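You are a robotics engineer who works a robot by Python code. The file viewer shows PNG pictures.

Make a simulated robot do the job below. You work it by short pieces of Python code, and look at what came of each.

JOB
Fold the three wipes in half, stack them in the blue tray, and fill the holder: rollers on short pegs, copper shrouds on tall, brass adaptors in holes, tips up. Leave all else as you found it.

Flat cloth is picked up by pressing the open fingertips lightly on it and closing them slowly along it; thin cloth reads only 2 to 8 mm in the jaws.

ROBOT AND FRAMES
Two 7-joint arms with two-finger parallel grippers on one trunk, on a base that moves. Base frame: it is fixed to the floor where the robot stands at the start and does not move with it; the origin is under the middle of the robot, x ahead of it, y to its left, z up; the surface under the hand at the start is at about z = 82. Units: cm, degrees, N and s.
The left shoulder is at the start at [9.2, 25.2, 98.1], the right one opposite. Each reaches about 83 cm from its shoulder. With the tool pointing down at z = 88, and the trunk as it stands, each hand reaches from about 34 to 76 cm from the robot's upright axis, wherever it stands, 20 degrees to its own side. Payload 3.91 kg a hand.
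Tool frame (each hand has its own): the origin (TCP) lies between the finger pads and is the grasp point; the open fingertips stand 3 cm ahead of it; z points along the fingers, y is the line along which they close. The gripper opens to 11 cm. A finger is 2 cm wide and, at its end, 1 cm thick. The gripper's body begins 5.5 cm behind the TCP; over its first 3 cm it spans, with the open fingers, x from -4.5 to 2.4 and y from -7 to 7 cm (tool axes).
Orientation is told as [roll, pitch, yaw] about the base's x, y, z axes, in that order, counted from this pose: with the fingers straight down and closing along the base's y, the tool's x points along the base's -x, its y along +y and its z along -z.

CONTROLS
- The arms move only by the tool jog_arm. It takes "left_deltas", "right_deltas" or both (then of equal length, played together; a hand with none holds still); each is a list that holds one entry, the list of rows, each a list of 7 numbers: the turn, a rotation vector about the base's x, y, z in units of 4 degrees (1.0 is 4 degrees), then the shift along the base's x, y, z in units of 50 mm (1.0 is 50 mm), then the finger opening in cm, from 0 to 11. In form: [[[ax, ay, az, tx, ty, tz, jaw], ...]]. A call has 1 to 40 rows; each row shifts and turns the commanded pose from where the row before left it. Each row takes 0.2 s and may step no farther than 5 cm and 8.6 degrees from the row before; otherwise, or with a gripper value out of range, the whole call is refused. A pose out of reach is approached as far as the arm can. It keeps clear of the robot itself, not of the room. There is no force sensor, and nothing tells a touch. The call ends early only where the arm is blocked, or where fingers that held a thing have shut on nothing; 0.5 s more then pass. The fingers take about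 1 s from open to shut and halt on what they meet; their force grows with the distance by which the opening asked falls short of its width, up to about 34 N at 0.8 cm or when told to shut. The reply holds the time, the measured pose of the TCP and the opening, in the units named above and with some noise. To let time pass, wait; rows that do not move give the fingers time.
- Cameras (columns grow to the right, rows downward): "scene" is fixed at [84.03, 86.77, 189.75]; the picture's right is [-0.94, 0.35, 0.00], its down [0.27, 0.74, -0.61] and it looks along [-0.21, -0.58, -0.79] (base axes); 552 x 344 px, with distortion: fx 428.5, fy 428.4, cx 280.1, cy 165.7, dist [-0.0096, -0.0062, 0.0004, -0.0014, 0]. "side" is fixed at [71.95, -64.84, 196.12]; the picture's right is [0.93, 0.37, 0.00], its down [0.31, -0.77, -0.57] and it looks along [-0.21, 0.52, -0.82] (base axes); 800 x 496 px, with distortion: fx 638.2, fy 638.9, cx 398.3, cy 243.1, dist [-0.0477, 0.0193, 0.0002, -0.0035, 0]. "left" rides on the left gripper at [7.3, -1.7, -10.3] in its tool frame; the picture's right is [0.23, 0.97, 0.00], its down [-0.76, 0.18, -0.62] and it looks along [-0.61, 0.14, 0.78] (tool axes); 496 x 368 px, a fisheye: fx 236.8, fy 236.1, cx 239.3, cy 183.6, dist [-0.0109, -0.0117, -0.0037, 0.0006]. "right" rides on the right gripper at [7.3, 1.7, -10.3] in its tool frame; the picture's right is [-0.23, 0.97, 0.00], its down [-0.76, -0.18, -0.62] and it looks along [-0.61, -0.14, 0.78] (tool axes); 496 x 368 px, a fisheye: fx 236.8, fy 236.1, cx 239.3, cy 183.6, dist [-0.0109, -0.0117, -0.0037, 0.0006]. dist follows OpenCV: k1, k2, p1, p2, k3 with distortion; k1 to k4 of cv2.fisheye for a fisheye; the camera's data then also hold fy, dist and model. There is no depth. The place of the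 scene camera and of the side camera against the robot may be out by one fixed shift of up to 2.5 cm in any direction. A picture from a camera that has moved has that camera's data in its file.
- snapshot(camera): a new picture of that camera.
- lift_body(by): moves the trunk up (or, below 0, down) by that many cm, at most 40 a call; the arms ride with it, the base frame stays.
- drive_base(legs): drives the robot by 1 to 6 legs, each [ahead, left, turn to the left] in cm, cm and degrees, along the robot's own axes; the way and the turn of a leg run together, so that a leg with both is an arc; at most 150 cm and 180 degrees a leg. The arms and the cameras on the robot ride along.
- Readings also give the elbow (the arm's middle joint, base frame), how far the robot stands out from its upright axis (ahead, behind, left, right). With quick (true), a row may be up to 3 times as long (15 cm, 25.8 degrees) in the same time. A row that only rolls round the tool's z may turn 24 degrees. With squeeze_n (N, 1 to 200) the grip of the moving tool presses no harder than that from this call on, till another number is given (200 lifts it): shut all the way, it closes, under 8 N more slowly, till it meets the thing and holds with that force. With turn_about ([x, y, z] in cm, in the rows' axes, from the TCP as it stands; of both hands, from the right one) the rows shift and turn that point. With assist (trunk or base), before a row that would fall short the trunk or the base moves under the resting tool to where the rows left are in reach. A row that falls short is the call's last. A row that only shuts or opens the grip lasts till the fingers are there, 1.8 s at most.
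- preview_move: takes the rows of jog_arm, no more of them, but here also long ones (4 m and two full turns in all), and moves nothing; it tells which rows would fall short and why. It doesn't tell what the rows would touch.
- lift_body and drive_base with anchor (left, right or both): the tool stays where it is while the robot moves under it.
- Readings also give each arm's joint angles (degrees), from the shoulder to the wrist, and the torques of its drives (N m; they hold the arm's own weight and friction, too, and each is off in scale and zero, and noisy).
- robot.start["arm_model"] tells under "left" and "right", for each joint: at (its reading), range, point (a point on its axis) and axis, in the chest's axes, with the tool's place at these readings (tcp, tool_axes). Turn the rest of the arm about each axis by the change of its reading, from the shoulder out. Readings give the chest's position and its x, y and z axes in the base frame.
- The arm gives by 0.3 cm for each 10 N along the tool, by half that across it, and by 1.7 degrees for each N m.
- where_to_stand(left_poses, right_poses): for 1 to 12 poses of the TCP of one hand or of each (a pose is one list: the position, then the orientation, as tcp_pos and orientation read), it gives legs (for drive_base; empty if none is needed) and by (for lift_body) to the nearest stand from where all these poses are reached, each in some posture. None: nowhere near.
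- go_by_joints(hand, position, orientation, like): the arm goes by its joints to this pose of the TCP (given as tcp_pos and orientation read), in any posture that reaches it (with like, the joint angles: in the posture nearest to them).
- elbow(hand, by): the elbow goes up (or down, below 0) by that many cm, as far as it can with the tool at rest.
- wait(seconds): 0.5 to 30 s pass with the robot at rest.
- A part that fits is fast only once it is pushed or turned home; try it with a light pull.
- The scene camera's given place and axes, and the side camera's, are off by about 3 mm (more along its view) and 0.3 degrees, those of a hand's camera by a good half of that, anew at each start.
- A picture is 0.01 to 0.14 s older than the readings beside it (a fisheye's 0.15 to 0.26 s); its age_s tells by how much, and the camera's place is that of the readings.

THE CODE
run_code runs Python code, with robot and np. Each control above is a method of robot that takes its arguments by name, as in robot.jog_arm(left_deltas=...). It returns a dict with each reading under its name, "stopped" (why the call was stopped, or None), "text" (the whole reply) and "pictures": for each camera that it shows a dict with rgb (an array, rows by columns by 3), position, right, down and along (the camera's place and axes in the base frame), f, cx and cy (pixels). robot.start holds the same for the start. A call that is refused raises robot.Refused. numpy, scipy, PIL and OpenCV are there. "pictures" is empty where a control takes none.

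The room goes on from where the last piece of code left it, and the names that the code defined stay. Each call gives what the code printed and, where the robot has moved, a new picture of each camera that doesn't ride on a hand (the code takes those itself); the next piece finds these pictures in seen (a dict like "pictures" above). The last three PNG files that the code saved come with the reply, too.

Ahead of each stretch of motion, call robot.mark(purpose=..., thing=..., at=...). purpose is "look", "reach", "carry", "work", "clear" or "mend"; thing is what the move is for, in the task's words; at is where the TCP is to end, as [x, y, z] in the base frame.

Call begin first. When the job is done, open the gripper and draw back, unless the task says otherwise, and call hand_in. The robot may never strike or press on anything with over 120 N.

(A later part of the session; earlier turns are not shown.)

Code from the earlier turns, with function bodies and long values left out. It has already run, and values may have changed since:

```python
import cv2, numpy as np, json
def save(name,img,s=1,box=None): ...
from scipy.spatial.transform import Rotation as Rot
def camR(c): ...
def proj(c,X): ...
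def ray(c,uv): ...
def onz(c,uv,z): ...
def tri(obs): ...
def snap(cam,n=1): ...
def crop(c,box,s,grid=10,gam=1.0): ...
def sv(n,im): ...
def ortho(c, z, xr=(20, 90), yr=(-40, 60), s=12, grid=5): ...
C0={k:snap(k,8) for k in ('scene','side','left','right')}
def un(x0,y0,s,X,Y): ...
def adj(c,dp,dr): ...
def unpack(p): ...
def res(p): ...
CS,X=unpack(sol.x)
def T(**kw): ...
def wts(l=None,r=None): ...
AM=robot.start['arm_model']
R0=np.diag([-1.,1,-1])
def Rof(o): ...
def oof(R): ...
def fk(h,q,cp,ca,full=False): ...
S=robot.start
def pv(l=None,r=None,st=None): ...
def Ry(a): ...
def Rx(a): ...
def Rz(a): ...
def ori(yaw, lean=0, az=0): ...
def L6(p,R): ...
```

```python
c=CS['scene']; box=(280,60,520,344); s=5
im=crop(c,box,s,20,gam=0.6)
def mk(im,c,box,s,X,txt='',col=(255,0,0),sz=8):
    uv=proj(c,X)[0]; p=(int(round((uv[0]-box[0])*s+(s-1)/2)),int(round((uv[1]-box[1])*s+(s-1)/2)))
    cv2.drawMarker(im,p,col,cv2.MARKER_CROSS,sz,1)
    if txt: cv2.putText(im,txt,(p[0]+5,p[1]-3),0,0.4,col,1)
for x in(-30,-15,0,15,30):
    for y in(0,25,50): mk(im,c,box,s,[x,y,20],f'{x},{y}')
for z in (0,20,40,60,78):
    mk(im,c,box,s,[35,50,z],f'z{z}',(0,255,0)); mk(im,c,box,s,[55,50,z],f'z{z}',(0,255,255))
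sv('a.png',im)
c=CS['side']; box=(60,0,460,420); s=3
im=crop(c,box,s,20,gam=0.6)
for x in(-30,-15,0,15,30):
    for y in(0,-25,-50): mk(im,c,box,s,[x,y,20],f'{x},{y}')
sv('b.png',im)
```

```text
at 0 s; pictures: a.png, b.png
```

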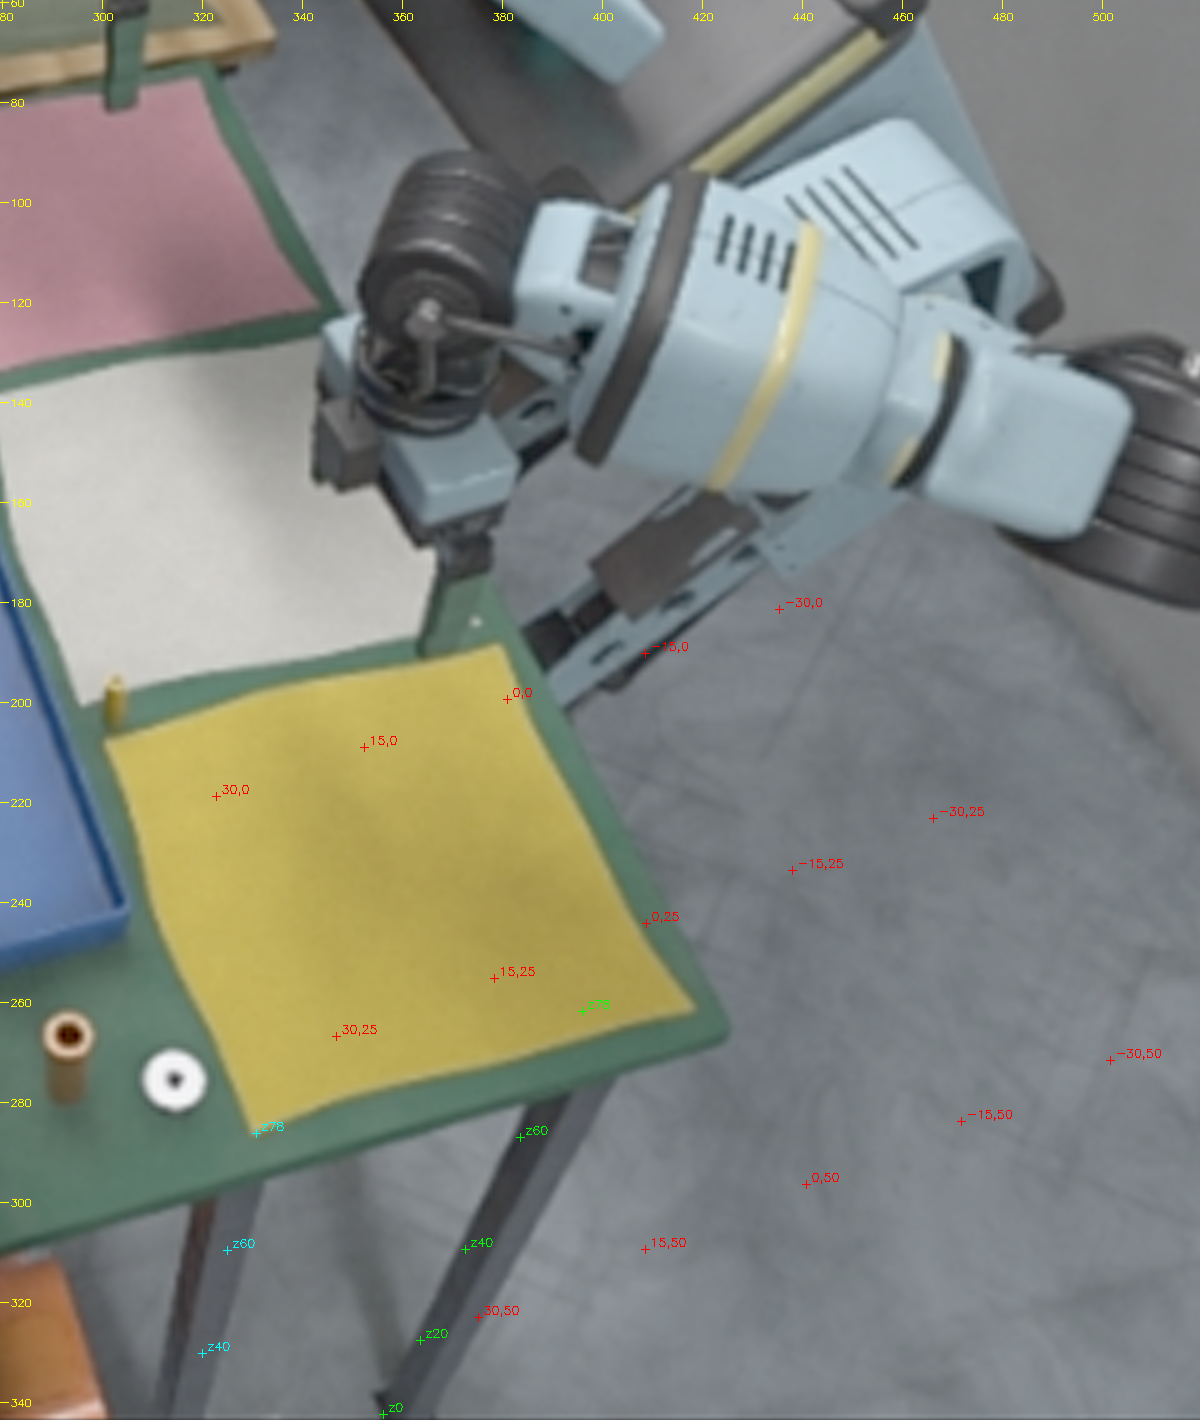

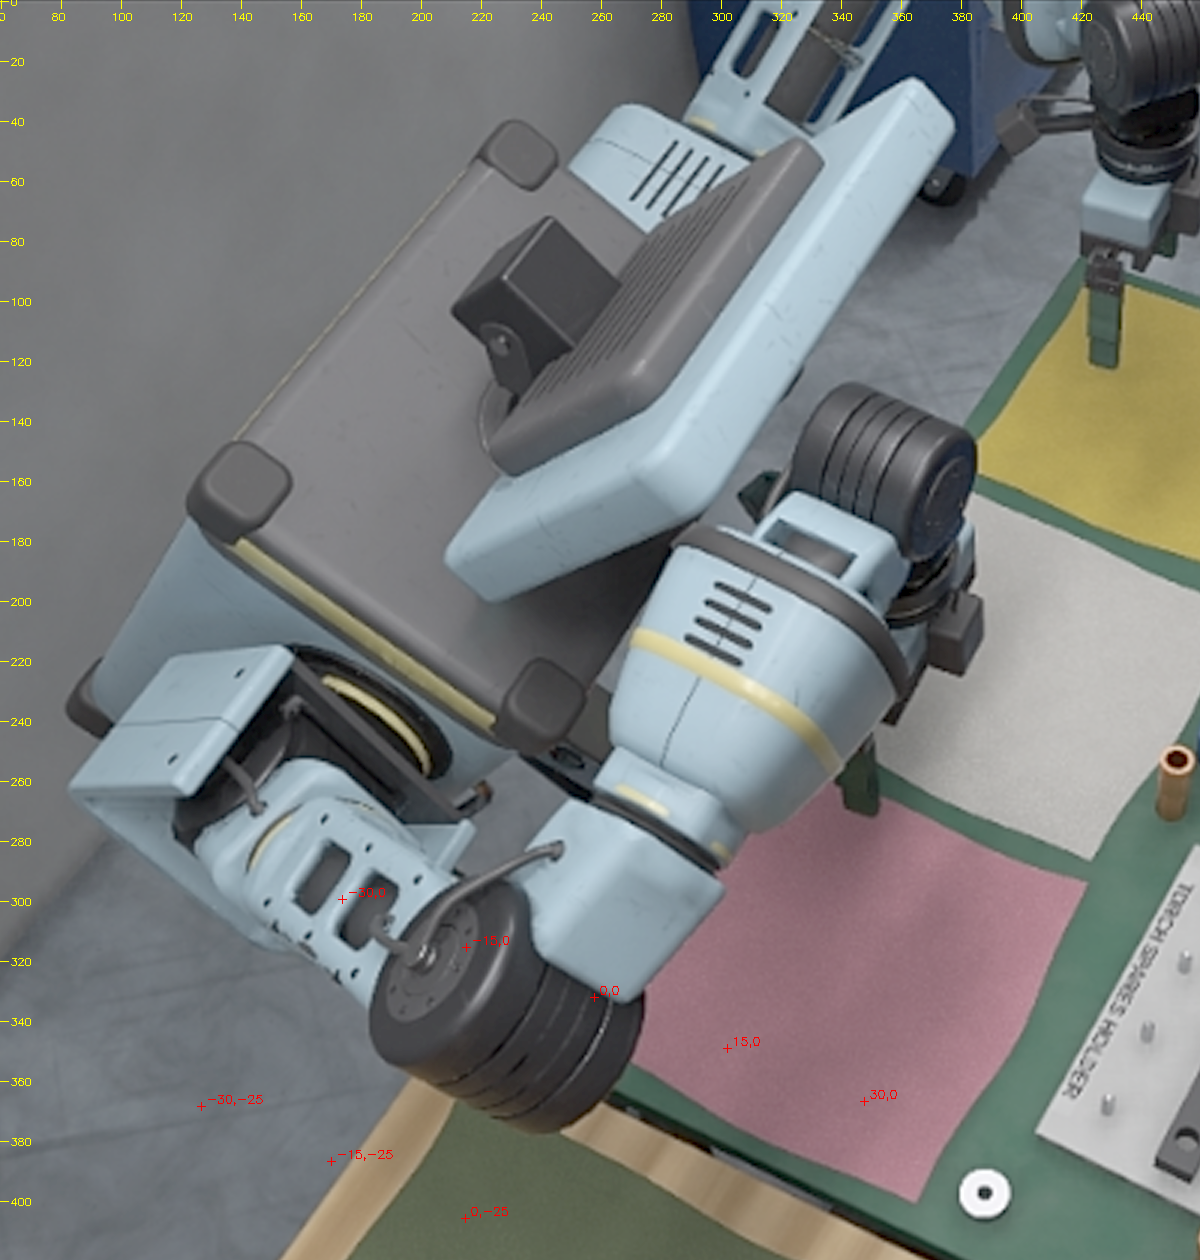

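```python
def pvw(WL,WR,b=(0,0),st=None):
    f=lambda Wp:None if Wp is None else [[p[0]-b[0],p[1]-b[1],p[2],R] for p,R in Wp]
    return pv(f(WL),f(WR),st)
def pair(cx,cy,z,yaw,lean,hw=9.5):
    d=Rz(yaw)@np.array([0,hw,0]);c=np.array([cx,cy,z])
    return (c+d,ori(yaw-90,lean,yaw)),(c-d,ori(yaw+90,lean,yaw))
def pvp(seq,b):
    ps=[pair(*s) for s in seq]; return pvw([p[0] for p in ps],[p[1] for p in ps],b)
for by in(-14,-10,-5):
    print('pink',by,pvp([(39,-14.3,92,-4,0),(39,-14.3,85,-4,0),(39,-14.3,105,-4,0)],(0,by)))
for by in(12,17,23):
    print('white',by,pvp([(41,12.4,92,-4,0),(41,12.4,85,-4,0),(41,12.4,105,-4,0)],(1.5,by)))
    for lean in (25,35,45):
        print('  tray',by,lean,pvp([(45,20,105,-4,10),(60,23,105,-4,lean),(70,23,100,-4,lean),(70,23,96,-4,lean),(60,23,86,-4,25)],(1.5,by)))
    print('yellow',by,pvp([(43,40,92,-4,0),(43,40,85,-4,0),(43,40,105,-4,0)],(1.5,by)))
print(wts([L6([50,-15,85],ori(-45))],[L6([50,-60,85],ori(0))]))
print(wts([L6([50,60,85],ori(0))],[L6([50,40,85],ori(45))]))
print(proj(CS['side'],C0['left']['position']),proj(CS['side'],C0['right']['position']))
```

```text
pink -14 left hand would fall short: row 1, 2, 3 (row 1: joint 2 at its end (1 is at the shoulder); short by 1.3 cm and 5.0 degrees; another posture of the arm reaches the last pose; with assist the robot looks for a place from which the rows are in reach)
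right hand would fall short: row 3 (row 3: the arm would meet the robot's body; short by 1.7 cm and 0.0 degrees; the last pose is in reach with the trunk moved by 5.0 cm; with assist the robot looks for a place from which the rows are in reach)
pink -10 left hand would fall short: row 1, 2, 3 (row 1: joint 2 at its end (1 is at the shoulder); short by 5.7 cm and 18.0 degrees; another posture of the arm reaches the last pose; with assist the robot looks for a place from which the rows are in reach)
right hand would fall short: row 3 (row 3: joint 6, 7 at its end (1 is at the shoulder); short by 2.4 cm and 0.0 degrees; the last pose is in reach with the trunk moved by 5.0 cm; with assist the robot looks for a place from which the rows are in reach)
pink -5 left hand would fall short: row 1, 2, 3 (row 1: joint 2 at its end (1 is at the shoulder); short by 11.2 cm and 31.0 degrees; another posture of the arm reaches the last pose; with assist the robot looks for a place from which the rows are in reach)
right hand would fall short: row 1, 2, 3 (row 1: joint 6, 7 at its end (1 is at the shoulder); short by 0.7 cm and 4.0 degrees; another posture of the arm reaches the last pose; with assist the robot looks for a place from which the rows are in reach)
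white 12 left hand would fall short: row 1, 2, 3 (row 1: joint 2 at its end (1 is at the shoulder); short by 0.6 cm and 2.0 degrees; another posture of the arm reaches the last pose; with assist the robot looks for a place from which the rows are in reach)
right hand would fall short: row 3 (row 3: the arm would meet the robot's body; short by 1.3 cm and 0.0 degrees; the last pose is in reach with the trunk moved by 5.0 cm; with assist the robot looks for a place from which the rows are in reach)
  tray 12 25 left hand would fall short: row 3, 4 (row 3: joint 2 at its end (1 is at the shoulder); short by 3.4 cm and 0.0 degrees; another posture of the arm reaches the last pose; with assist the robot looks for a place from which the rows are in reach)
right hand would fall short: row 1, 2, 3, 4, 5 (row 1: the arm would meet the robot's body; short by 0.3 cm and 4.0 degrees; another posture of the arm reaches the last pose; with assist the robot looks for a place from which the rows are in reach)
  tray 12 35 right hand would fall short: row 1, 2, 3, 4, 5 (row 1: the arm would meet the robot's body; short by 0.3 cm and 4.0 degrees; another posture of the arm reaches the last pose; with assist the robot looks for a place from which the rows are in reach)
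  tray 12 45 right hand would fall short: row 1, 2, 3, 4, 5 (row 1: the arm would meet the robot's body; short by 0.3 cm and 4.0 degrees; another posture of the arm reaches the last pose; with assist the robot looks for a place from which the rows are in reach)
yellow 12 right hand would fall short: row 1, 2, 3 (row 1: the arm would meet the robot's body; short by 5.5 cm and 16.0 degrees; no clear posture reaches the last pose from here; it does with the base 0.0 cm ahead and 10.0 to the left; it does with the tool turned by [23.0, 20.0, 0.0] degrees about the base axes; with assist the robot looks for a place from which the rows are in reach)
white 17 left hand would fall short: row 1, 2, 3 (row 1: joint 2 at its end (1 is at the shoulder); short by 6.2 cm and 19.0 degrees; another posture of the arm reaches the last pose; with assist the robot looks for a place from which the rows are in reach)
right hand would fall short: row 3 (row 3: joint 6, 7 at its end (1 is at the shoulder); short by 4.7 cm and 0.0 degrees; the last pose is in reach with the trunk moved by 5.0 cm; with assist the robot looks for a place from which the rows are in reach)
  tray 17 25 left hand would fall short: row 2, 3, 4, 5 (row 2: joint 2 at its end (1 is at the shoulder); short by 2.0 cm and 2.0 degrees; another posture of the arm reaches the last pose; with assist the robot looks for a place from which the rows are in reach)
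right hand would fall short: row 1, 2, 3, 4, 5 (row 1: joint 6, 7 at its end (1 is at the shoulder); short by 0.1 cm and 3.0 degrees; another posture of the arm reaches the last pose; with assist the robot looks for a place from which the rows are in reach)
  tray 17 35 left hand would fall short: row 3, 4 (row 3: joint 2 at its end (1 is at the shoulder); short by 6.2 cm and 0.0 degrees; another posture of the arm reaches the last pose; with assist the robot looks for a place from which the rows are in reach)
right hand would fall short: row 1, 2, 3, 4, 5 (row 1: joint 6, 7 at its end (1 is at the shoulder); short by 0.1 cm and 3.0 degrees; another posture of the arm reaches the last pose; with assist the robot looks for a place from which the rows are in reach)
  tray 17 45 left hand would fall short: row 3 (row 3: joint 2 at its end (1 is at the shoulder); short by 1.1 cm and 0.0 degrees; another posture of the arm reaches the last pose; with assist the robot looks for a place from which the rows are in reach)
right hand would fall short: row 1, 2, 3, 4, 5 (row 1: joint 6, 7 at its end (1 is at the shoulder); short by 0.1 cm and 3.0 degrees; another posture of the arm reaches the last pose; with assist the robot looks for a place from which the rows are in reach)
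yellow 17 right hand would fall short: row 3 (row 3: the arm would meet the robot's body; short by 9.4 cm and 0.0 degrees; the last pose is in reach with the trunk moved by 5.0 cm; with assist the robot looks for a place from which the rows are in reach)
white 23 left hand would fall short: row 1, 2, 3 (row 1: joint 2 at its end (1 is at the shoulder); short by 12.6 cm and 34.0 degrees; the last pose is in reach with the trunk moved by 20.0 cm; with assist the robot looks for a place from which the rows are in reach)
right hand would fall short: row 1, 2, 3 (row 1: joint 6, 7 at its end (1 is at the shoulder); short by 1.3 cm and 6.0 degrees; another posture of the arm reaches the last pose; with assist the robot looks for a place from which the rows are in reach)
  tray 23 25 left hand would fall short: row 1, 2, 3, 4, 5 (row 1: joint 2 at its end (1 is at the shoulder); short by 6.1 cm and 22.0 degrees; another posture of the arm reaches the last pose; with assist the robot looks for a place from which the rows are in reach)
right hand would fall short: row 1, 2, 3, 4, 5 (row 1: joint 6, 7 at its end (1 is at the shoulder); short by 0.4 cm and 8.0 degrees; another posture of the arm reaches the last pose; with assist the robot looks for a place from which the rows are in reach)
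  tray 23 35 left hand would fall short: row 1, 2, 3, 4, 5 (row 1: joint 2 at its end (1 is at the shoulder); short by 6.1 cm and 22.0 degrees; another posture of the arm reaches the last pose; with assist the robot looks for a place from which the rows are in reach)
right hand would fall short: row 1, 2, 3, 4, 5 (row 1: joint 6, 7 at its end (1 is at the shoulder); short by 0.4 cm and 8.0 degrees; another posture of the arm reaches the last pose; with assist the robot looks for a place from which the rows are in reach)
  tray 23 45 left hand would fall short: row 1, 2, 3, 4, 5 (row 1: joint 2 at its end (1 is at the shoulder); short by 6.1 cm and 22.0 degrees; another posture of the arm reaches the last pose; with assist the robot looks for a place from which the rows are in reach)
right hand would fall short: row 1, 2, 3, 4, 5 (row 1: joint 6, 7 at its end (1 is at the shoulder); short by 0.4 cm and 8.0 degrees; another posture of the arm reaches the last pose; with assist the robot looks for a place from which the rows are in reach)
yellow 23 every row is in reach
legs: [[0.0, -7.5, 0.0]]
by: 0.0
legs: [[0.0, 37.5, 0.0]]
by: 0.0
[[402.77  46.07]] [[322.49 173.55]]
at 0 s; pictures: scene, side
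```

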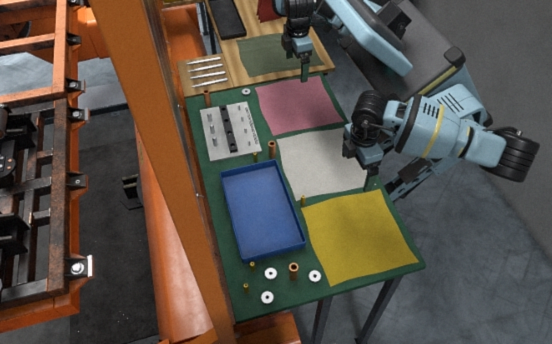

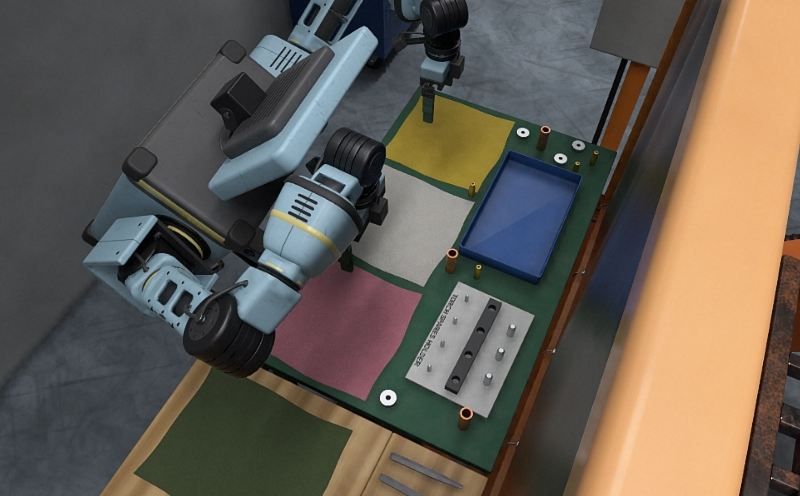

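```python
LIM=np.array(AM['left']['range'])
def rv(a,th):
    K=np.array([[0,-a[2],a[1]],[a[2],0,-a[0]],[-a[1],a[0],0]]);return np.eye(3)+np.sin(th)*K+(1-np.cos(th))*K@K
AX={h:np.array([np.array(a)/np.linalg.norm(a) for a in AM[h]['axis']]) for h in AM}
PT={h:np.array(AM[h]['point']) for h in AM}
def fk(h,q,cp,ca,full=False):
    m=AM[h]; R=np.eye(3); t=np.zeros(3); pts=[];axs=[]
    for i in range(7):
        a=AX[h][i];p=PT[h][i]
        pts.append(R@p+t);axs.append(R@a)
        Ri=rv(a,np.radians(q[i]-m['at'][i]))
        t=R@(p-Ri@p)+t;R=R@Ri
    A=np.array(ca).T
    tcp=A@(R@np.array(m['tcp'])+t)+cp; Rt=A@R@np.array(m['tool_axes']).T
    if full: return tcp,Rt,np.array(pts)@A.T+cp,np.array(axs)@A.T
    return tcp,Rt
def jac(h,q,cp,ca):
    p,R,pts,axs=fk(h,q,cp,ca,True)
    return p,R,np.vstack([np.cross(axs,p-pts).T,axs.T*20]),pts
def ik(h,p,R,q0,cp,ca,it=80,cen=0.0):
    q=np.array(q0,float)
    for k in range(it):
        pp,RR,J,pts=jac(h,q,cp,ca)
        e=np.r_[p-pp,20*Rot.from_matrix(R@RR.T).as_rotvec()]
        Ji=J.T@np.linalg.inv(J@J.T+1.0*np.eye(6))
        dq=Ji@e
        if cen and k<it-10:
            lo=q-LIM[:,0];hi=LIM[:,1]-q
            g=np.exp(-lo/12)-np.exp(-hi/12)
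            dq+=(np.eye(7)-np.linalg.pinv(J)@J)@g*cen
        n=np.abs(dq).max(); 
        if n>0.3: dq*=0.3/n
        q=np.clip(q+np.degrees(dq),LIM[:,0],LIM[:,1])
        if not cen and np.linalg.norm(e)<0.01: break
    pp,RR,J,pts=jac(h,q,cp,ca)
    e=np.r_[p-pp,20*Rot.from_matrix(R@RR.T).as_rotvec()]
    return q,np.linalg.norm(e),pts[3]
def marg(q): return np.minimum(q-LIM[:,0],LIM[:,1]-q).min()
rng=np.random.default_rng(0)
def allik(h,p,R,cp,ca,n=25):
    out=[]
    for i in range(n):
        q,e,el=ik(h,np.array(p,float),R,rng.uniform(LIM[:,0],LIM[:,1]),cp,ca,70,0.4)
        if e<0.1 and not any(np.abs(q-o[0]).max()<25 for o in out): out.append((q,el))
    return sorted(out,key=lambda o:-marg(o[0]))
cp0=np.array(S['chest position']);ca0=np.array(S['chest axes'])
for dz in(0,12):
  for p,R in(([39,9.5,85],ori(-90)),([39,9.5,105],ori(-90)),([69,9.5,100],ori(-90,30)),([59,9.5,86],ori(-90,25))):
    print(dz,p)
    for q,el in allik('left',p,R,cp0+[0,0,dz],ca0): print('   ',q.round(),el.round(),round(marg(q)))
```

```text
0 [39, 9.5, 85]
    [134.  32. -86. 127. 100. -93.   5.] [ 39.  40. 102.] 17
0 [39, 9.5, 105]
    [ 157.   29.  -77.  108.  125. -106.   -2.] [ 35.  39. 114.] 9
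    [167.  30. -89. 108. -50.  98. 172.] [ 32.  39. 118.] 0
0 [69, 9.5, 100]
    [142.  17. -82.  70.  76. -88. -37.] [ 41.  32. 107.] 27
    [ 142.   17.  -82.   70. -105.   89.  142.] [ 41.  32. 107.] 26
0 [59, 9.5, 86]
    [135.  28. -92. 102.  74. -84. -15.] [ 40.  38. 103.] 31
    [ 122.   27.  -76.  102. -115.   95.  161.] [40. 38. 96.] 11
12 [39, 9.5, 85]
    [ 126.   31. -102.  127.   83.  -81.    6.] [ 39.  40. 109.] 17
12 [39, 9.5, 105]
    [147.  32. -84. 122. 113. -94.   2.] [ 37.  40. 120.] 21
12 [69, 9.5, 100]
    [129.  20. -82.  79.  65. -83. -31.] [ 41.  34. 112.] 32
    [ 125.   20.  -77.   79. -119.   86.  147.] [ 41.  34. 110.] 25
12 [59, 9.5, 86]
    [111.  28. -82. 102.  53. -86. -17.] [ 39.  38. 102.] 29
    [ 101.   25.  -69.  102. -135.   94.  156.] [38. 37. 97.] 16
    [ 65. -22.  -8. 102. 158. 108.  93.] [27. 12. 85.] 1
at 0 s; pictures: none, as the robot has not moved
```

```python
for y in(-60,-66,-72,-80,-90): print(y,wts([L6([50,y+45,85],ori(-45))],[L6([50,y,85],ori(0))]).replace('\n',' '))
for y in(-25,-30,-35): print(y,wts([L6([39,y+19,85],ori(-94))],[L6([38,y,85],ori(-94))]).replace('\n',' '))
for dz in(10,):
  for p,R in(([39,-9.5,85],ori(-90)),([39,-9.5,105],ori(-90)),([69,-9.5,100],ori(-90,30)),([59,-9.5,86],ori(-90,25)),([41,8,85],ori(-90)),([41,-19,85],ori(-90))):
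    print(dz,p)
    for q,el in allik('right',p,R,cp0+[0,0,dz],ca0,15): print('   ',q.round(),el.round(),round(marg(q)))
```

```text
-60 legs: [[0.0, -7.5, 0.0]] by: 0.0
-66 legs: [[-7.5, -52.5, 0.0]] by: 0.0
-72 legs: [[-7.5, -52.5, 0.0]] by: 0.0
-80 legs: [[-7.5, -52.5, 0.0]] by: 0.0
-90 legs: [[-7.5, -52.5, 0.0]] by: 0.0
-25 legs: [] by: 10.0
-30 legs: [] by: 10.0
-35 legs: [] by: 10.0
10 [39, -9.5, 85]
    [ 128.   31. -100.  127.  -94.   82.    6.] [ 39. -40. 108.] 17
10 [39, -9.5, 105]
10 [69, -9.5, 100]
    [ 132.   20.  -83.   79. -113.   83.  -32.] [ 41. -34. 111.] 32
    [122.  18. -68.  79.  56. -92. 144.] [ 42. -33. 107.] 23
10 [59, -9.5, 86]
    [ 123.   28.  -94.  102. -119.   79.  -12.] [ 40. -38. 106.] 36
    [100.  24. -65. 102.  45. -97. 154.] [ 38. -36.  95.] 18
    [ 68. -22.  -8. 102. 157. 110. -87.] [ 27. -12.  83.] 1
10 [41, 8, 85]
    [128.   0. -98.  99. -90.  82.   8.] [ 42. -23. 108.] 23
    [ 128.    0.  -98.   99.   90.  -82. -172.] [ 42. -23. 108.] 0
10 [41, -19, 85]
    [125.  50. -97. 130. -96.  85. -10.] [ 33. -49. 107.] 14
    [-37. 134.  64. 130. -91.  72.  -9.] [ 34. -47. 114.] 13
    [113.  50. -83. 130.  81. -93. 169.] [ 32. -49. 103.] 3
at 0 s; pictures: scene, side
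```

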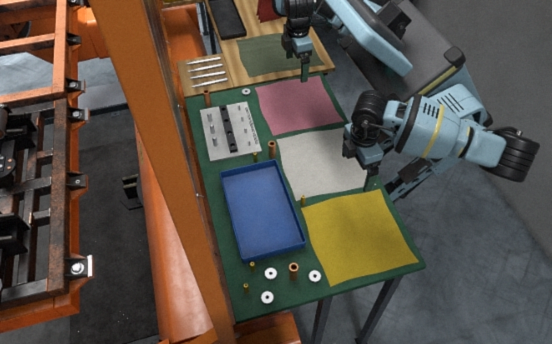

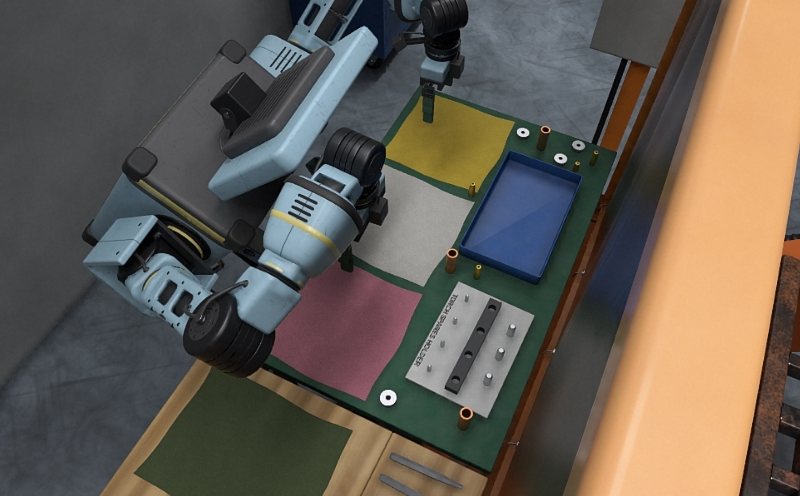

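```python
def show(r,k=('time','left_tcp_pos','left_orientation','left_gripper_width','left_joint angles','right_tcp_pos','right_orientation','right_gripper_width','right_joint angles','robot x, y, heading','chest position','stopped')):
    for n in k: print(n,r.get(n))
robot.mark(purpose='reach',thing='pink wipe',at=[39.8,-5,85])
S=robot.lift_body(by=10); print(S['text'])
```

```text
time: 1.8
left_tcp_pos: [42.03, 32.26, 113.61]
left_orientation: [0.2, -0.4, 0.2]
left_gripper_width: 11.0
left_joint angles: [17.1, 132.9, 35.2, 106.6, 133.4, -90.4, 36.0]
left_joint torques: [10.48, 7.7, 6.16, -5.2, 0.06, -0.09, -0.1]
left_elbow: [15.7, 48.39, 130.2]
right_tcp_pos: [42.54, -8.27, 115.72]
right_orientation: [-0.3, 0.3, -0.3]
right_gripper_width: 11.0
right_joint angles: [143.7, 21.9, -69.7, 95.5, -64.1, 115.0, -96.5]
right_joint torques: [11.18, 3.58, 9.29, -2.65, 0.34, 0.21, -0.27]
right_elbow: [36.61, -35.01, 120.7]
trunk travel left (down, up): [-34.0, 17.5]
robot x, y, heading: [0.36, 0.05, -0.1]
stands out: [47.0, 31.0, 56.0, 42.0]
chest position: [5.8, 0.0, 108.66]
chest axes: [[0.8537, -0.0001, -0.5208], [0.0, 1.0, -0.0001], [0.5208, 0.0001, 0.8537]]
at 2 s; pictures: scene, side
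```

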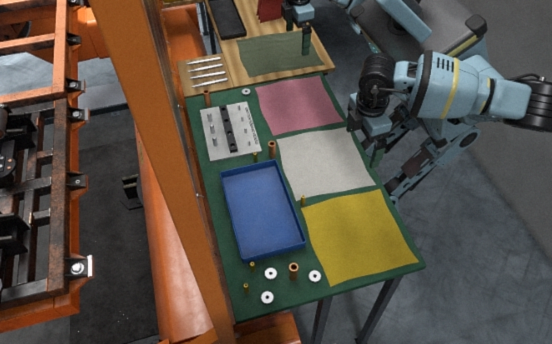

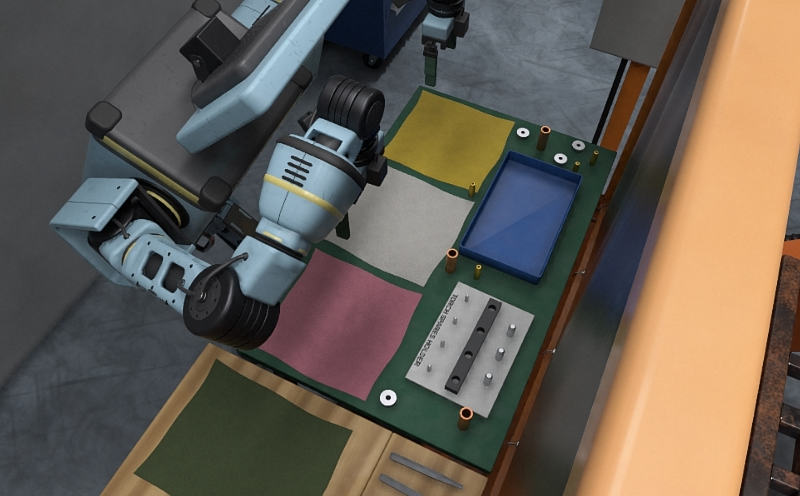

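```python
def cal(c,name):
    d=dict(c)
    for k in('position','right','down','along'): d[k]=CS[name][k]
    return d
def look(name,n=4): return cal(snap(name,n),name)
C1={k:look(k,6) for k in('scene','side')}
for k in('left','right'): C1[k]=snap(k,6)
xr=(20,60);yr=(-32,58);s=15
o=ortho(C1['scene'],82.14,xr,yr,s,0); o2=ortho(C1['side'],82.14,xr,yr,s,0)
def wipe_outline(o,seed):
    lab=cv2.cvtColor(cv2.GaussianBlur(o,(0,0),1),cv2.COLOR_RGB2LAB).astype(float)
    g=o.astype(float); m=((g[...,0]-g[...,1])>-22*(g[...,1]/110)).astype(np.uint8)
    m=cv2.morphologyEx(m,cv2.MORPH_OPEN,np.ones((5,5),np.uint8))
    n,l=cv2.connectedComponents(m); k=l[int((xr[1]-seed[0])*s),int((yr[1]-seed[1])*s)]
    return (l==k)
sv('a.png',np.vstack([ortho(C1['scene'],82.14,xr,yr,s,5),ortho(C1['side'],82.14,xr,yr,s,5)]))
print(pv(None,[[38.2,-23.8,92,0,0,-94],[38.2,-23.8,85,0,0,-94],[38.2,-23.8,105,0,0,-94]]))
cp=np.array(S['chest position']);ca=np.array(S['chest axes'])
for p,R in(([39.8,-5,97],ori(-94)),([39.8,-5,85],ori(-94)),([39.8,-5,105],ori(-94))):
    for q,el in allik('left',p,R,cp,ca,15): print(p,'   ',q.round(),el.round(),round(marg(q)))
```

```text
every row is in reach
[39.8, -5, 97]     [138.   6. -93. 102. 107. -86.   1.] [ 39.  26. 117.] 29
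[39.8, -5, 97]     [ 162.    0. -115.  102.  -51.   63.  168.] [ 34.  23. 128.] 4
[39.8, -5, 85]     [124.   6. -99. 104.  91. -81.   4.] [ 41.  25. 109.] 29
[39.8, -5, 105]     [ 162.    4. -105.   97.  -50.   78.  168.] [ 33.  25. 129.] 4
at 2 s; pictures: scene, side, a.png
```

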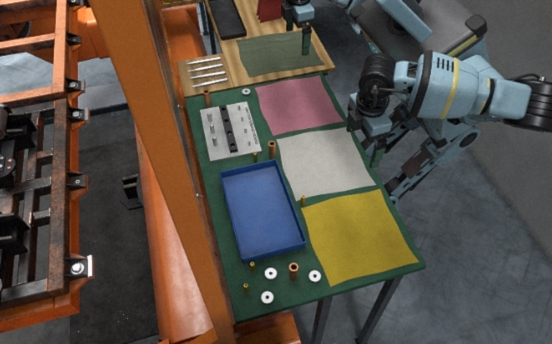

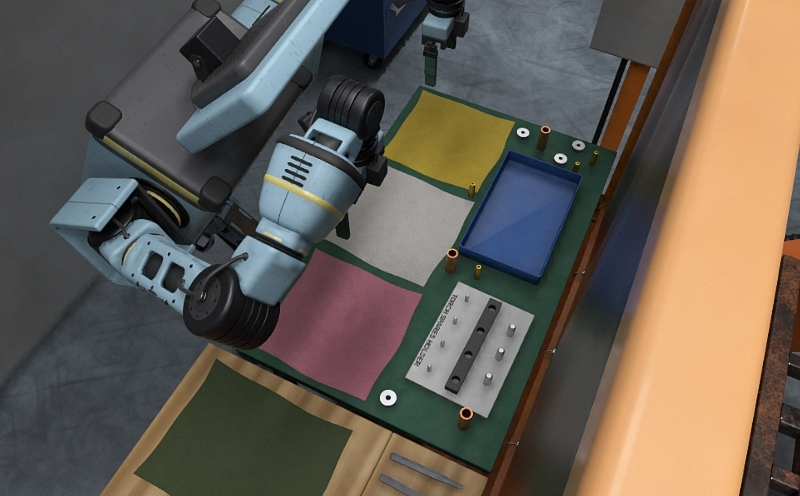

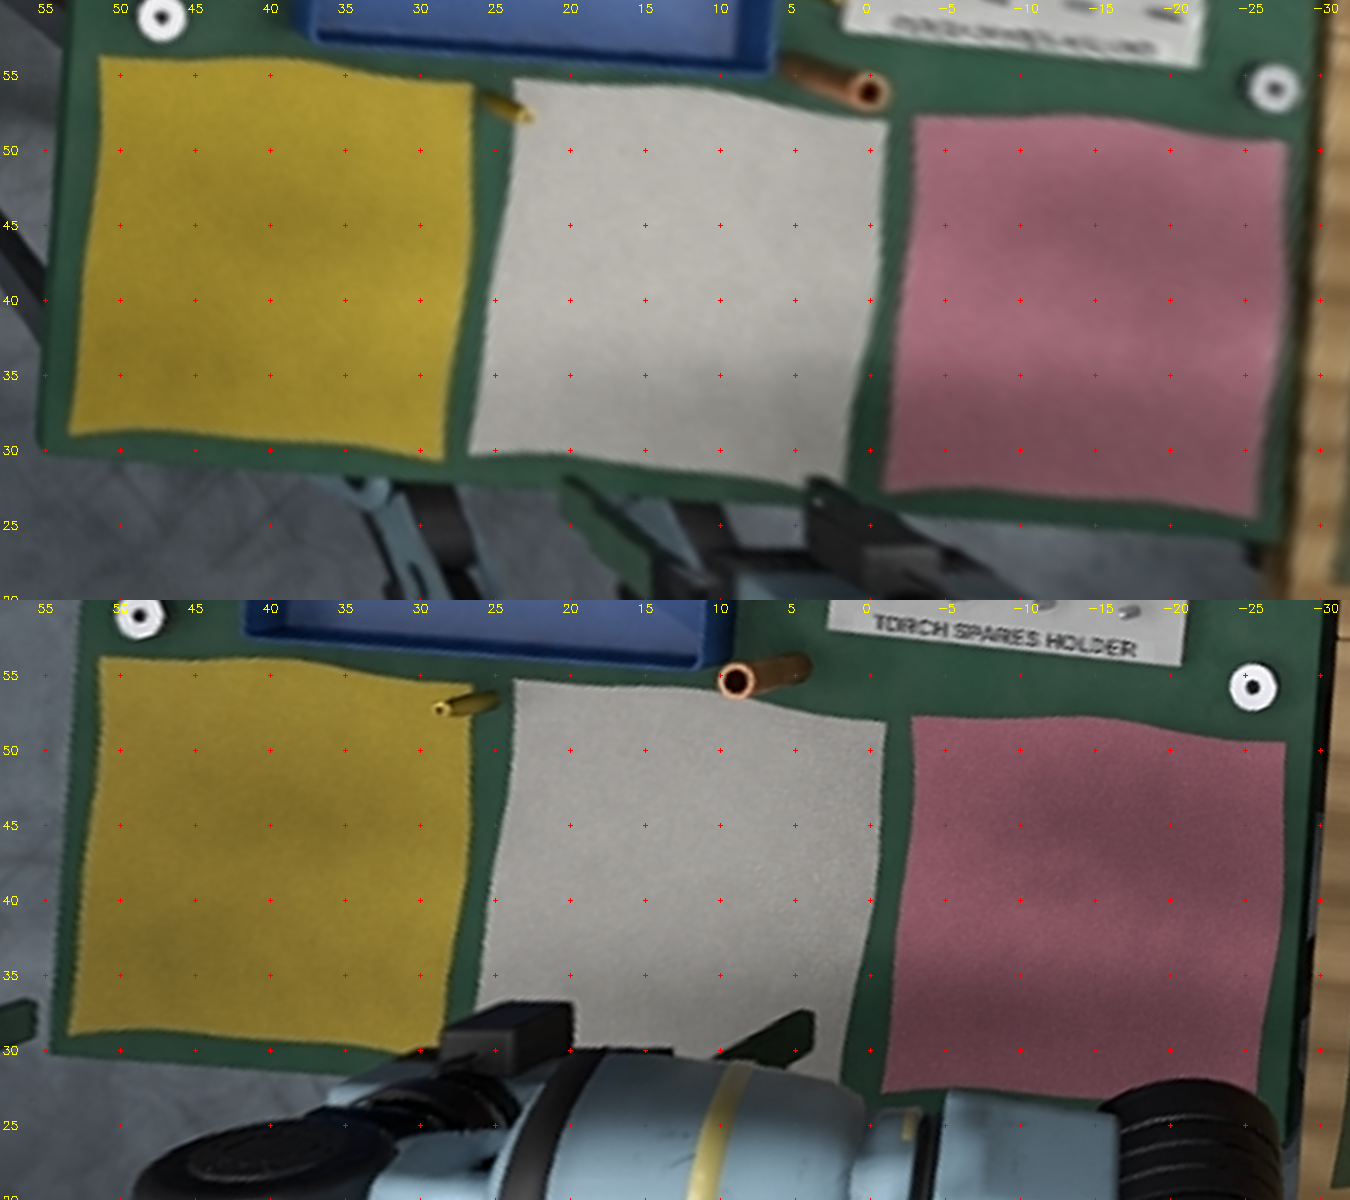

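```python
from scipy.interpolate import PchipInterpolator
CMD={}
def sync(hs=('left','right')):
    for h in hs:
        j=CMD[h][2] if h in CMD else S[h+'_gripper_width']
        CMD[h]=[np.array(S[h+'_tcp_pos'],float),Rof(S[h+'_orientation']),j]
sync()
def plan(WP,v=20,w=36,ease=0.3):
    """WP: {hand:[(pos,R,jaw)...]}, None keeps the last. v: speed(s) per segment cm/s"""
    hs=list(WP); n=len(WP[hs[0]]); vs=list(v) if np.iterable(v) else [v]*n
    K={}
    for h in hs:
        L=[CMD[h]]
        for wp in WP[h]:
            wp=list(wp)+[None]*(3-len(wp))
            L.append([L[-1][i] if wp[i] is None else (np.array(wp[i],float) if i==0 else wp[i]) for i in range(3)])
        K[h]=L
    dt=[]
    for i in range(n):
        t=0.05
        for h in hs:
            a,b=K[h][i],K[h][i+1]
            t=max(t,np.linalg.norm(b[0]-a[0])/vs[i],np.degrees(Rot.from_matrix(b[1]@a[1].T).magnitude())/w,abs(b[2]-a[2])/9)
        dt.append(t)
    u=np.r_[0,np.cumsum(dt)]; Tt=u[-1]; e=min(ease,Tt*0.5)
    N=max(1,int(np.ceil((Tt+e)/0.2-1e-6)))
    while True:
        tt=np.linspace(0,Tt+e,400); sp=np.clip(np.minimum(tt,Tt+e-tt)/max(e,1e-6),1e-3,1); cu=np.r_[0,np.cumsum((sp[1:]+sp[:-1])/2)]; cu*=Tt/cu[-1]
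        us=np.interp(np.linspace(0,Tt+e,N+1),tt,cu); rows={};ok=True;poses={}
        for h in hs:
            Rb=K[h][0][1]
            Y=np.array([np.r_[k[0],Rot.from_matrix(k[1]@Rb.T).as_rotvec(),k[2]] for k in K[h]])
            Z=PchipInterpolator(u,Y)(us); Rs=Rot.from_rotvec(Z[:,3:6])
            dr=np.degrees((Rs[1:]*Rs[:-1].inv()).as_rotvec()); dp=np.diff(Z[:,:3],axis=0)
            if np.linalg.norm(dp,axis=1).max()>4.9 or np.linalg.norm(dr,axis=1).max()>8.4: ok=False
            rows[h]=np.c_[dr/4,dp/5,np.clip(Z[1:,6],0,11)].tolist(); poses[h]=Z
        if ok: break
        N+=1
    return rows,{h:K[h][-1] for h in hs},poses
def prev(WP,**k):
    rows,end,_=plan(WP,**k)
    return len(list(rows.values())[0]),robot.preview_move(**{h+'_deltas':[r[:40]] for h,r in rows.items()})['text']
def brief(hs=('left','right')):
    for h in hs:
        print(h,'t',S['time'],'pos',S[h+'_tcp_pos'],'err',(np.array(S[h+'_tcp_pos'])-CMD[h][0]).round(2),'ori',S[h+'_orientation'],'w',S[h+'_gripper_width'],'q',S[h+'_joint angles'],'tq',S[h+'_joint torques'])
    if S['stopped']: print('STOPPED',S['stopped'])
def go(WP,v=20,w=36,ease=0.3,check=True,quiet=False,**kw):
    global S
    rows,end,_=plan(WP,v,w,ease); N=len(list(rows.values())[0])
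    assert N<=40,N
    args={h+'_deltas':[r] for h,r in rows.items()}
    if check:
        t=robot.preview_move(**args)['text']
        if 'every row is in reach' not in t: print('NOT RUN:',t); return False
    S=robot.jog_arm(**args,**kw)
    for h in end: CMD[h]=list(end[h])
    if not quiet or S['stopped']: brief(list(WP))
    if S['stopped']: print(S['text']); sync(list(WP)); return False
    return True
q0=np.array(S['left_joint angles']);q1=np.array([138,6,-93,102,107,-86,1.])
for t in np.linspace(0,1,9):
    p,R,pts,_=fk('left',q0+(q1-q0)*t,cp,ca,True); print(p,R[:,2],pts[3])
print(prev({'right':[([38.25,-23.9,95],ori(-94),5),([38.25,-23.9,88],None,4.5)]}))
```

```text
[ 42.07  32.25 113.59] [ 0.01  0.   -1.  ] [ 15.79  48.41 130.18]
[ 40.59  41.13 111.88] [ 0.1  -0.2  -0.98] [ 10.11  54.4  123.65]
[ 40.44  44.46 106.65] [ 0.15 -0.41 -0.9 ] [  8.58  57.82 114.78]
[ 42.8   41.36 101.08] [ 0.12 -0.6  -0.79] [ 11.76  58.31 106.21]
[46.19 32.74 98.  ] [ 0.01 -0.71 -0.7 ] [ 18.74  55.84 100.47]
[47.91 20.94 97.91] [-0.15 -0.71 -0.69] [27.35 50.71 99.16]
[46.37  9.04 98.96] [-0.26 -0.57 -0.78] [ 35.    43.48 102.45]
[42.55 -0.16 98.71] [-0.23 -0.31 -0.92] [ 39.46  34.87 109.12]
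[39.48 -4.94 96.42] [-0.02  0.01 -1.  ] [ 39.57  25.69 117.01]
(25, 'every row is in reach')
at 2 s; pictures: scene, side
```

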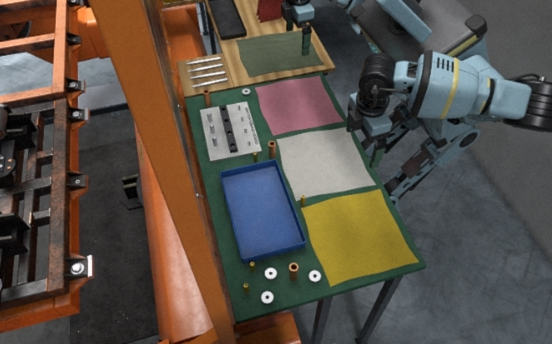

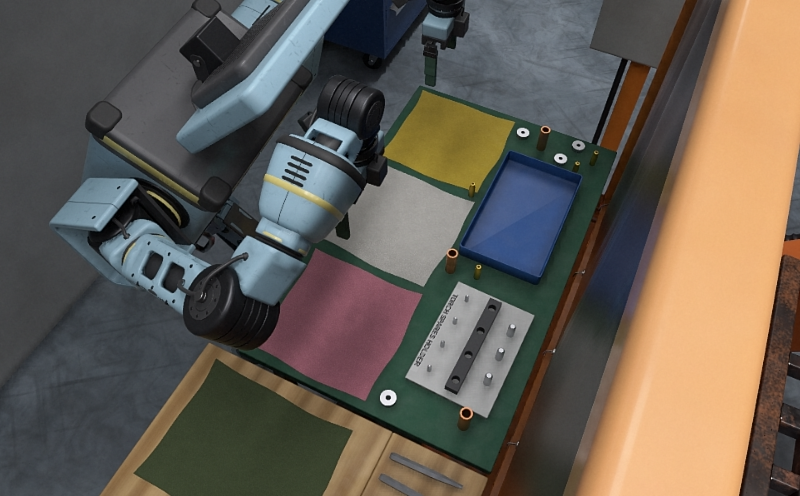

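```python
robot.mark(purpose='reach',thing='pink wipe',at=[38.25,-23.9,85])
go({'right':[([38.25,-23.9,93],ori(-94),4.6)]})
robot.mark(purpose='reach',thing='pink wipe',at=[39.55,-4.95,85])
S=robot.go_by_joints(hand='left',position=[39.55,-4.95,97],orientation=[0,0,-94],like=[138,6,-93,102,107,-86,1]); sync(['left']); print(S['text'])
C2={k:snap(k,4) for k in('left','right')}
sv('a.png',np.hstack([crop(C2[k],(0,0,496,368),1.6,50) for k in('left','right')]))
```

```text
right t 5.3 pos [38.21, -23.86, 93.06] err [-0.04  0.04  0.06] ori [-0.1, -0.2, -94.2] w 4.5 q [141.0, 58.9, -102.7, 132.9, -79.8, 86.5, -13.2] tq [7.97, 0.2, 9.09, -1.13, 0.23, 0.08, -0.31]
Traceback (most recent call last):
  File "code18", line 5, in <module>
    S=robot.go_by_joints(hand='left',position=[39.55,-4.95,97],orientation=[0,0,-94],like=[138,6,-93,102,107,-86,1]); sync(['left']); print(S['text'])
Refused: it found no way there; nothing moved
at 5 s; pictures: scene, side
```

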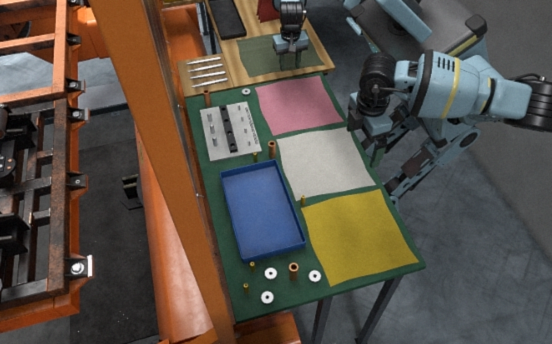

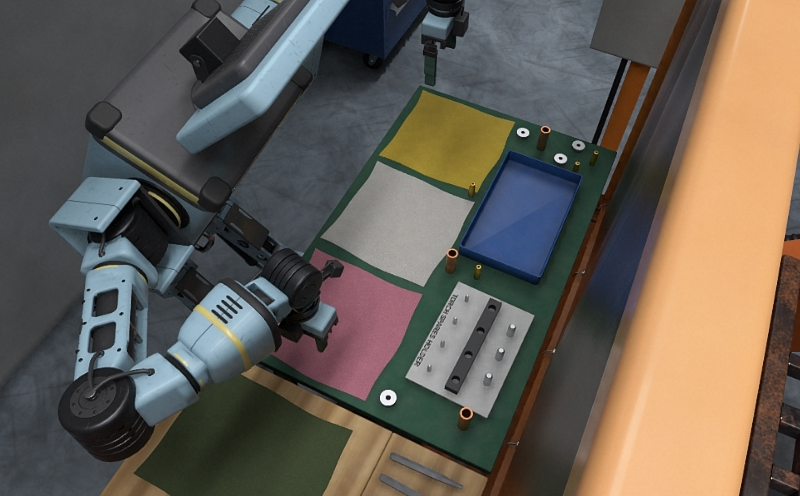

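```python
cp=np.array(S['chest position']);ca=np.array(S['chest axes'])
for p in ([40,0,98],[41,5,99],[42,10,100],[43,16,101],[44,22,102]):
    q,e,el=ik('left',np.array(p,float),ori(-94),[138,20,-90,110,107,-90,1],cp,ca,70,0.3)
    try:
        S=robot.go_by_joints(hand='left',position=p,orientation=[0,0,-94],like=[float(x) for x in q]); sync(['left']); print(p,q,S['text']); break
    except robot.Refused as ex: print(p,q.round(),ex)
```

```text
[40, 0, 98] [139.  15. -92. 109. 107. -87.  -1.] it found no way there; nothing moved
[41, 5, 99] [140.  23. -92. 113. 108. -89.  -5.] it found no way there; nothing moved
[42, 10, 100] [142.  32. -92. 115. 109. -90. -11.] it found no way there; nothing moved
[43, 16, 101] [142.93  41.42 -92.63 116.77 109.64 -93.12 -18.47] time: 10.7
left_tcp_pos: [43.02, 16.03, 101.0]
left_orientation: [0.0, -0.3, -94.0]
left_gripper_width: 11.0
left_joint angles: [139.4, 41.6, -88.3, 116.7, 108.3, -95.7, -17.7]
left_joint torques: [14.95, -0.69, 7.74, -2.13, 0.05, 0.02, -0.02]
left_elbow: [33.1, 44.99, 115.9]
right_tcp_pos: [38.23, -23.84, 93.08]
right_orientation: [-0.1, -0.2, -94.2]
right_gripper_width: 4.5
right_joint angles: [141.2, 58.9, -102.7, 132.9, -79.6, 86.6, -13.2]
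right_joint torques: [8.02, 1.3, 9.36, -1.17, 0.27, 0.03, -0.25]
right_elbow: [26.3, -52.22, 113.5]
trunk travel left (down, up): [-34.0, 17.5]
robot x, y, heading: [0.35, 0.05, -0.1]
stands out: [50.0, 31.0, 51.0, 59.0]
chest position: [5.79, 0.01, 108.53]
chest axes: [[0.8529, 0.0, -0.522], [0.0, 1.0, 0.0], [0.522, 0.0, 0.8529]]
at 11 s; pictures: scene, side
```

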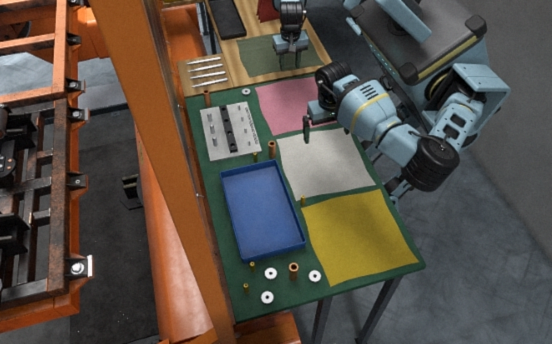

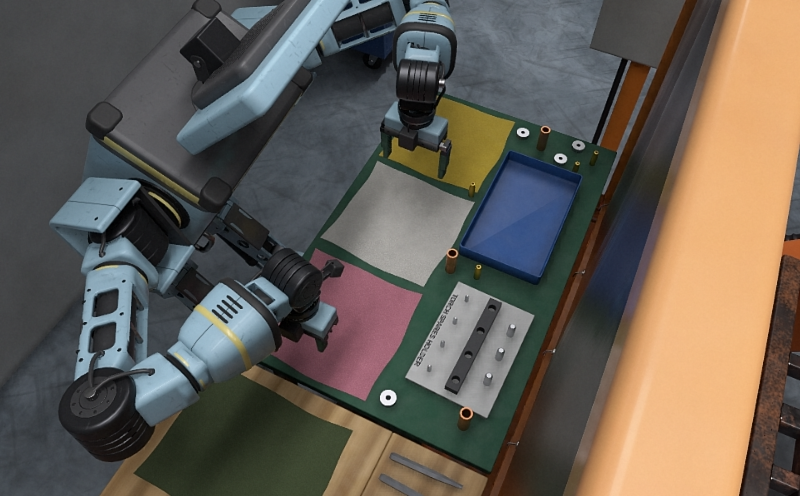

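```python
def pair(cx,cy,z,yaw,lean,hw=9.5):
    d=Rz(yaw)@np.array([0,hw,0]);c=np.array([cx,cy,z])
    return (c+d,ori(yaw-90,lean,yaw)),(c-d,ori(yaw-90,lean,yaw))
def pvp(seq,b):
    ps=[pair(*s) for s in seq]; return pvw([p[0] for p in ps],[p[1] for p in ps],b,S)
print('pink',pvp([(38.9,-14.4,90,-4,0),(38.9,-14.4,85,-4,0),(38.9,-14.4,100,-4,0),(43,-8,105,-4,10),(46,0,105,-4,15)],(0,0)))
for by in(12,17,23):
    print('white',by,pvp([(41,12.8,92,-6.5,0),(41,12.8,85,-6.5,0),(41,12.8,100,-6.5,0),(44,16,105,-4,10)],(1.5,by)))
    for lean in (25,35,45):
        print('  tray',by,lean,pvp([(45,by,103,-4,10),(60,23,105,-4,lean),(71,23,100,-4,lean),(71,23,95,-4,lean),(60,23,86,-4,25)],(1.5,by)))
    print('yellow',by,pvp([(43,by,95,-4,0),(43,40,92,-4,0),(43,40,85,-4,0),(43,40,100,-4,0),(46,34,105,-4,10)],(1.5,by)))
C2={k:snap(k,4) for k in('left','right')}
sv('a.png',np.hstack([crop(C2[k],(0,0,496,368),1.6,50) for k in('left','right')]))
```

```text
pink every row is in reach
white 12 every row is in reach
  tray 12 25 every row is in reach
  tray 12 35 every row is in reach
  tray 12 45 every row is in reach
yellow 12 right hand would fall short: row 2, 3, 4, 5 (row 2: the arm would meet the robot's body; short by 3.4 cm and 0.0 degrees; the last pose is in reach with the trunk moved by 15.0 cm; with assist the robot looks for a place from which the rows are in reach)
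white 17 every row is in reach
  tray 17 25 every row is in reach
  tray 17 35 every row is in reach
  tray 17 45 every row is in reach
yellow 17 every row is in reach
white 23 every row is in reach
  tray 23 25 every row is in reach
  tray 23 35 every row is in reach
  tray 23 45 every row is in reach
yellow 23 every row is in reach
at 11 s; pictures: scene, side, a.png
```

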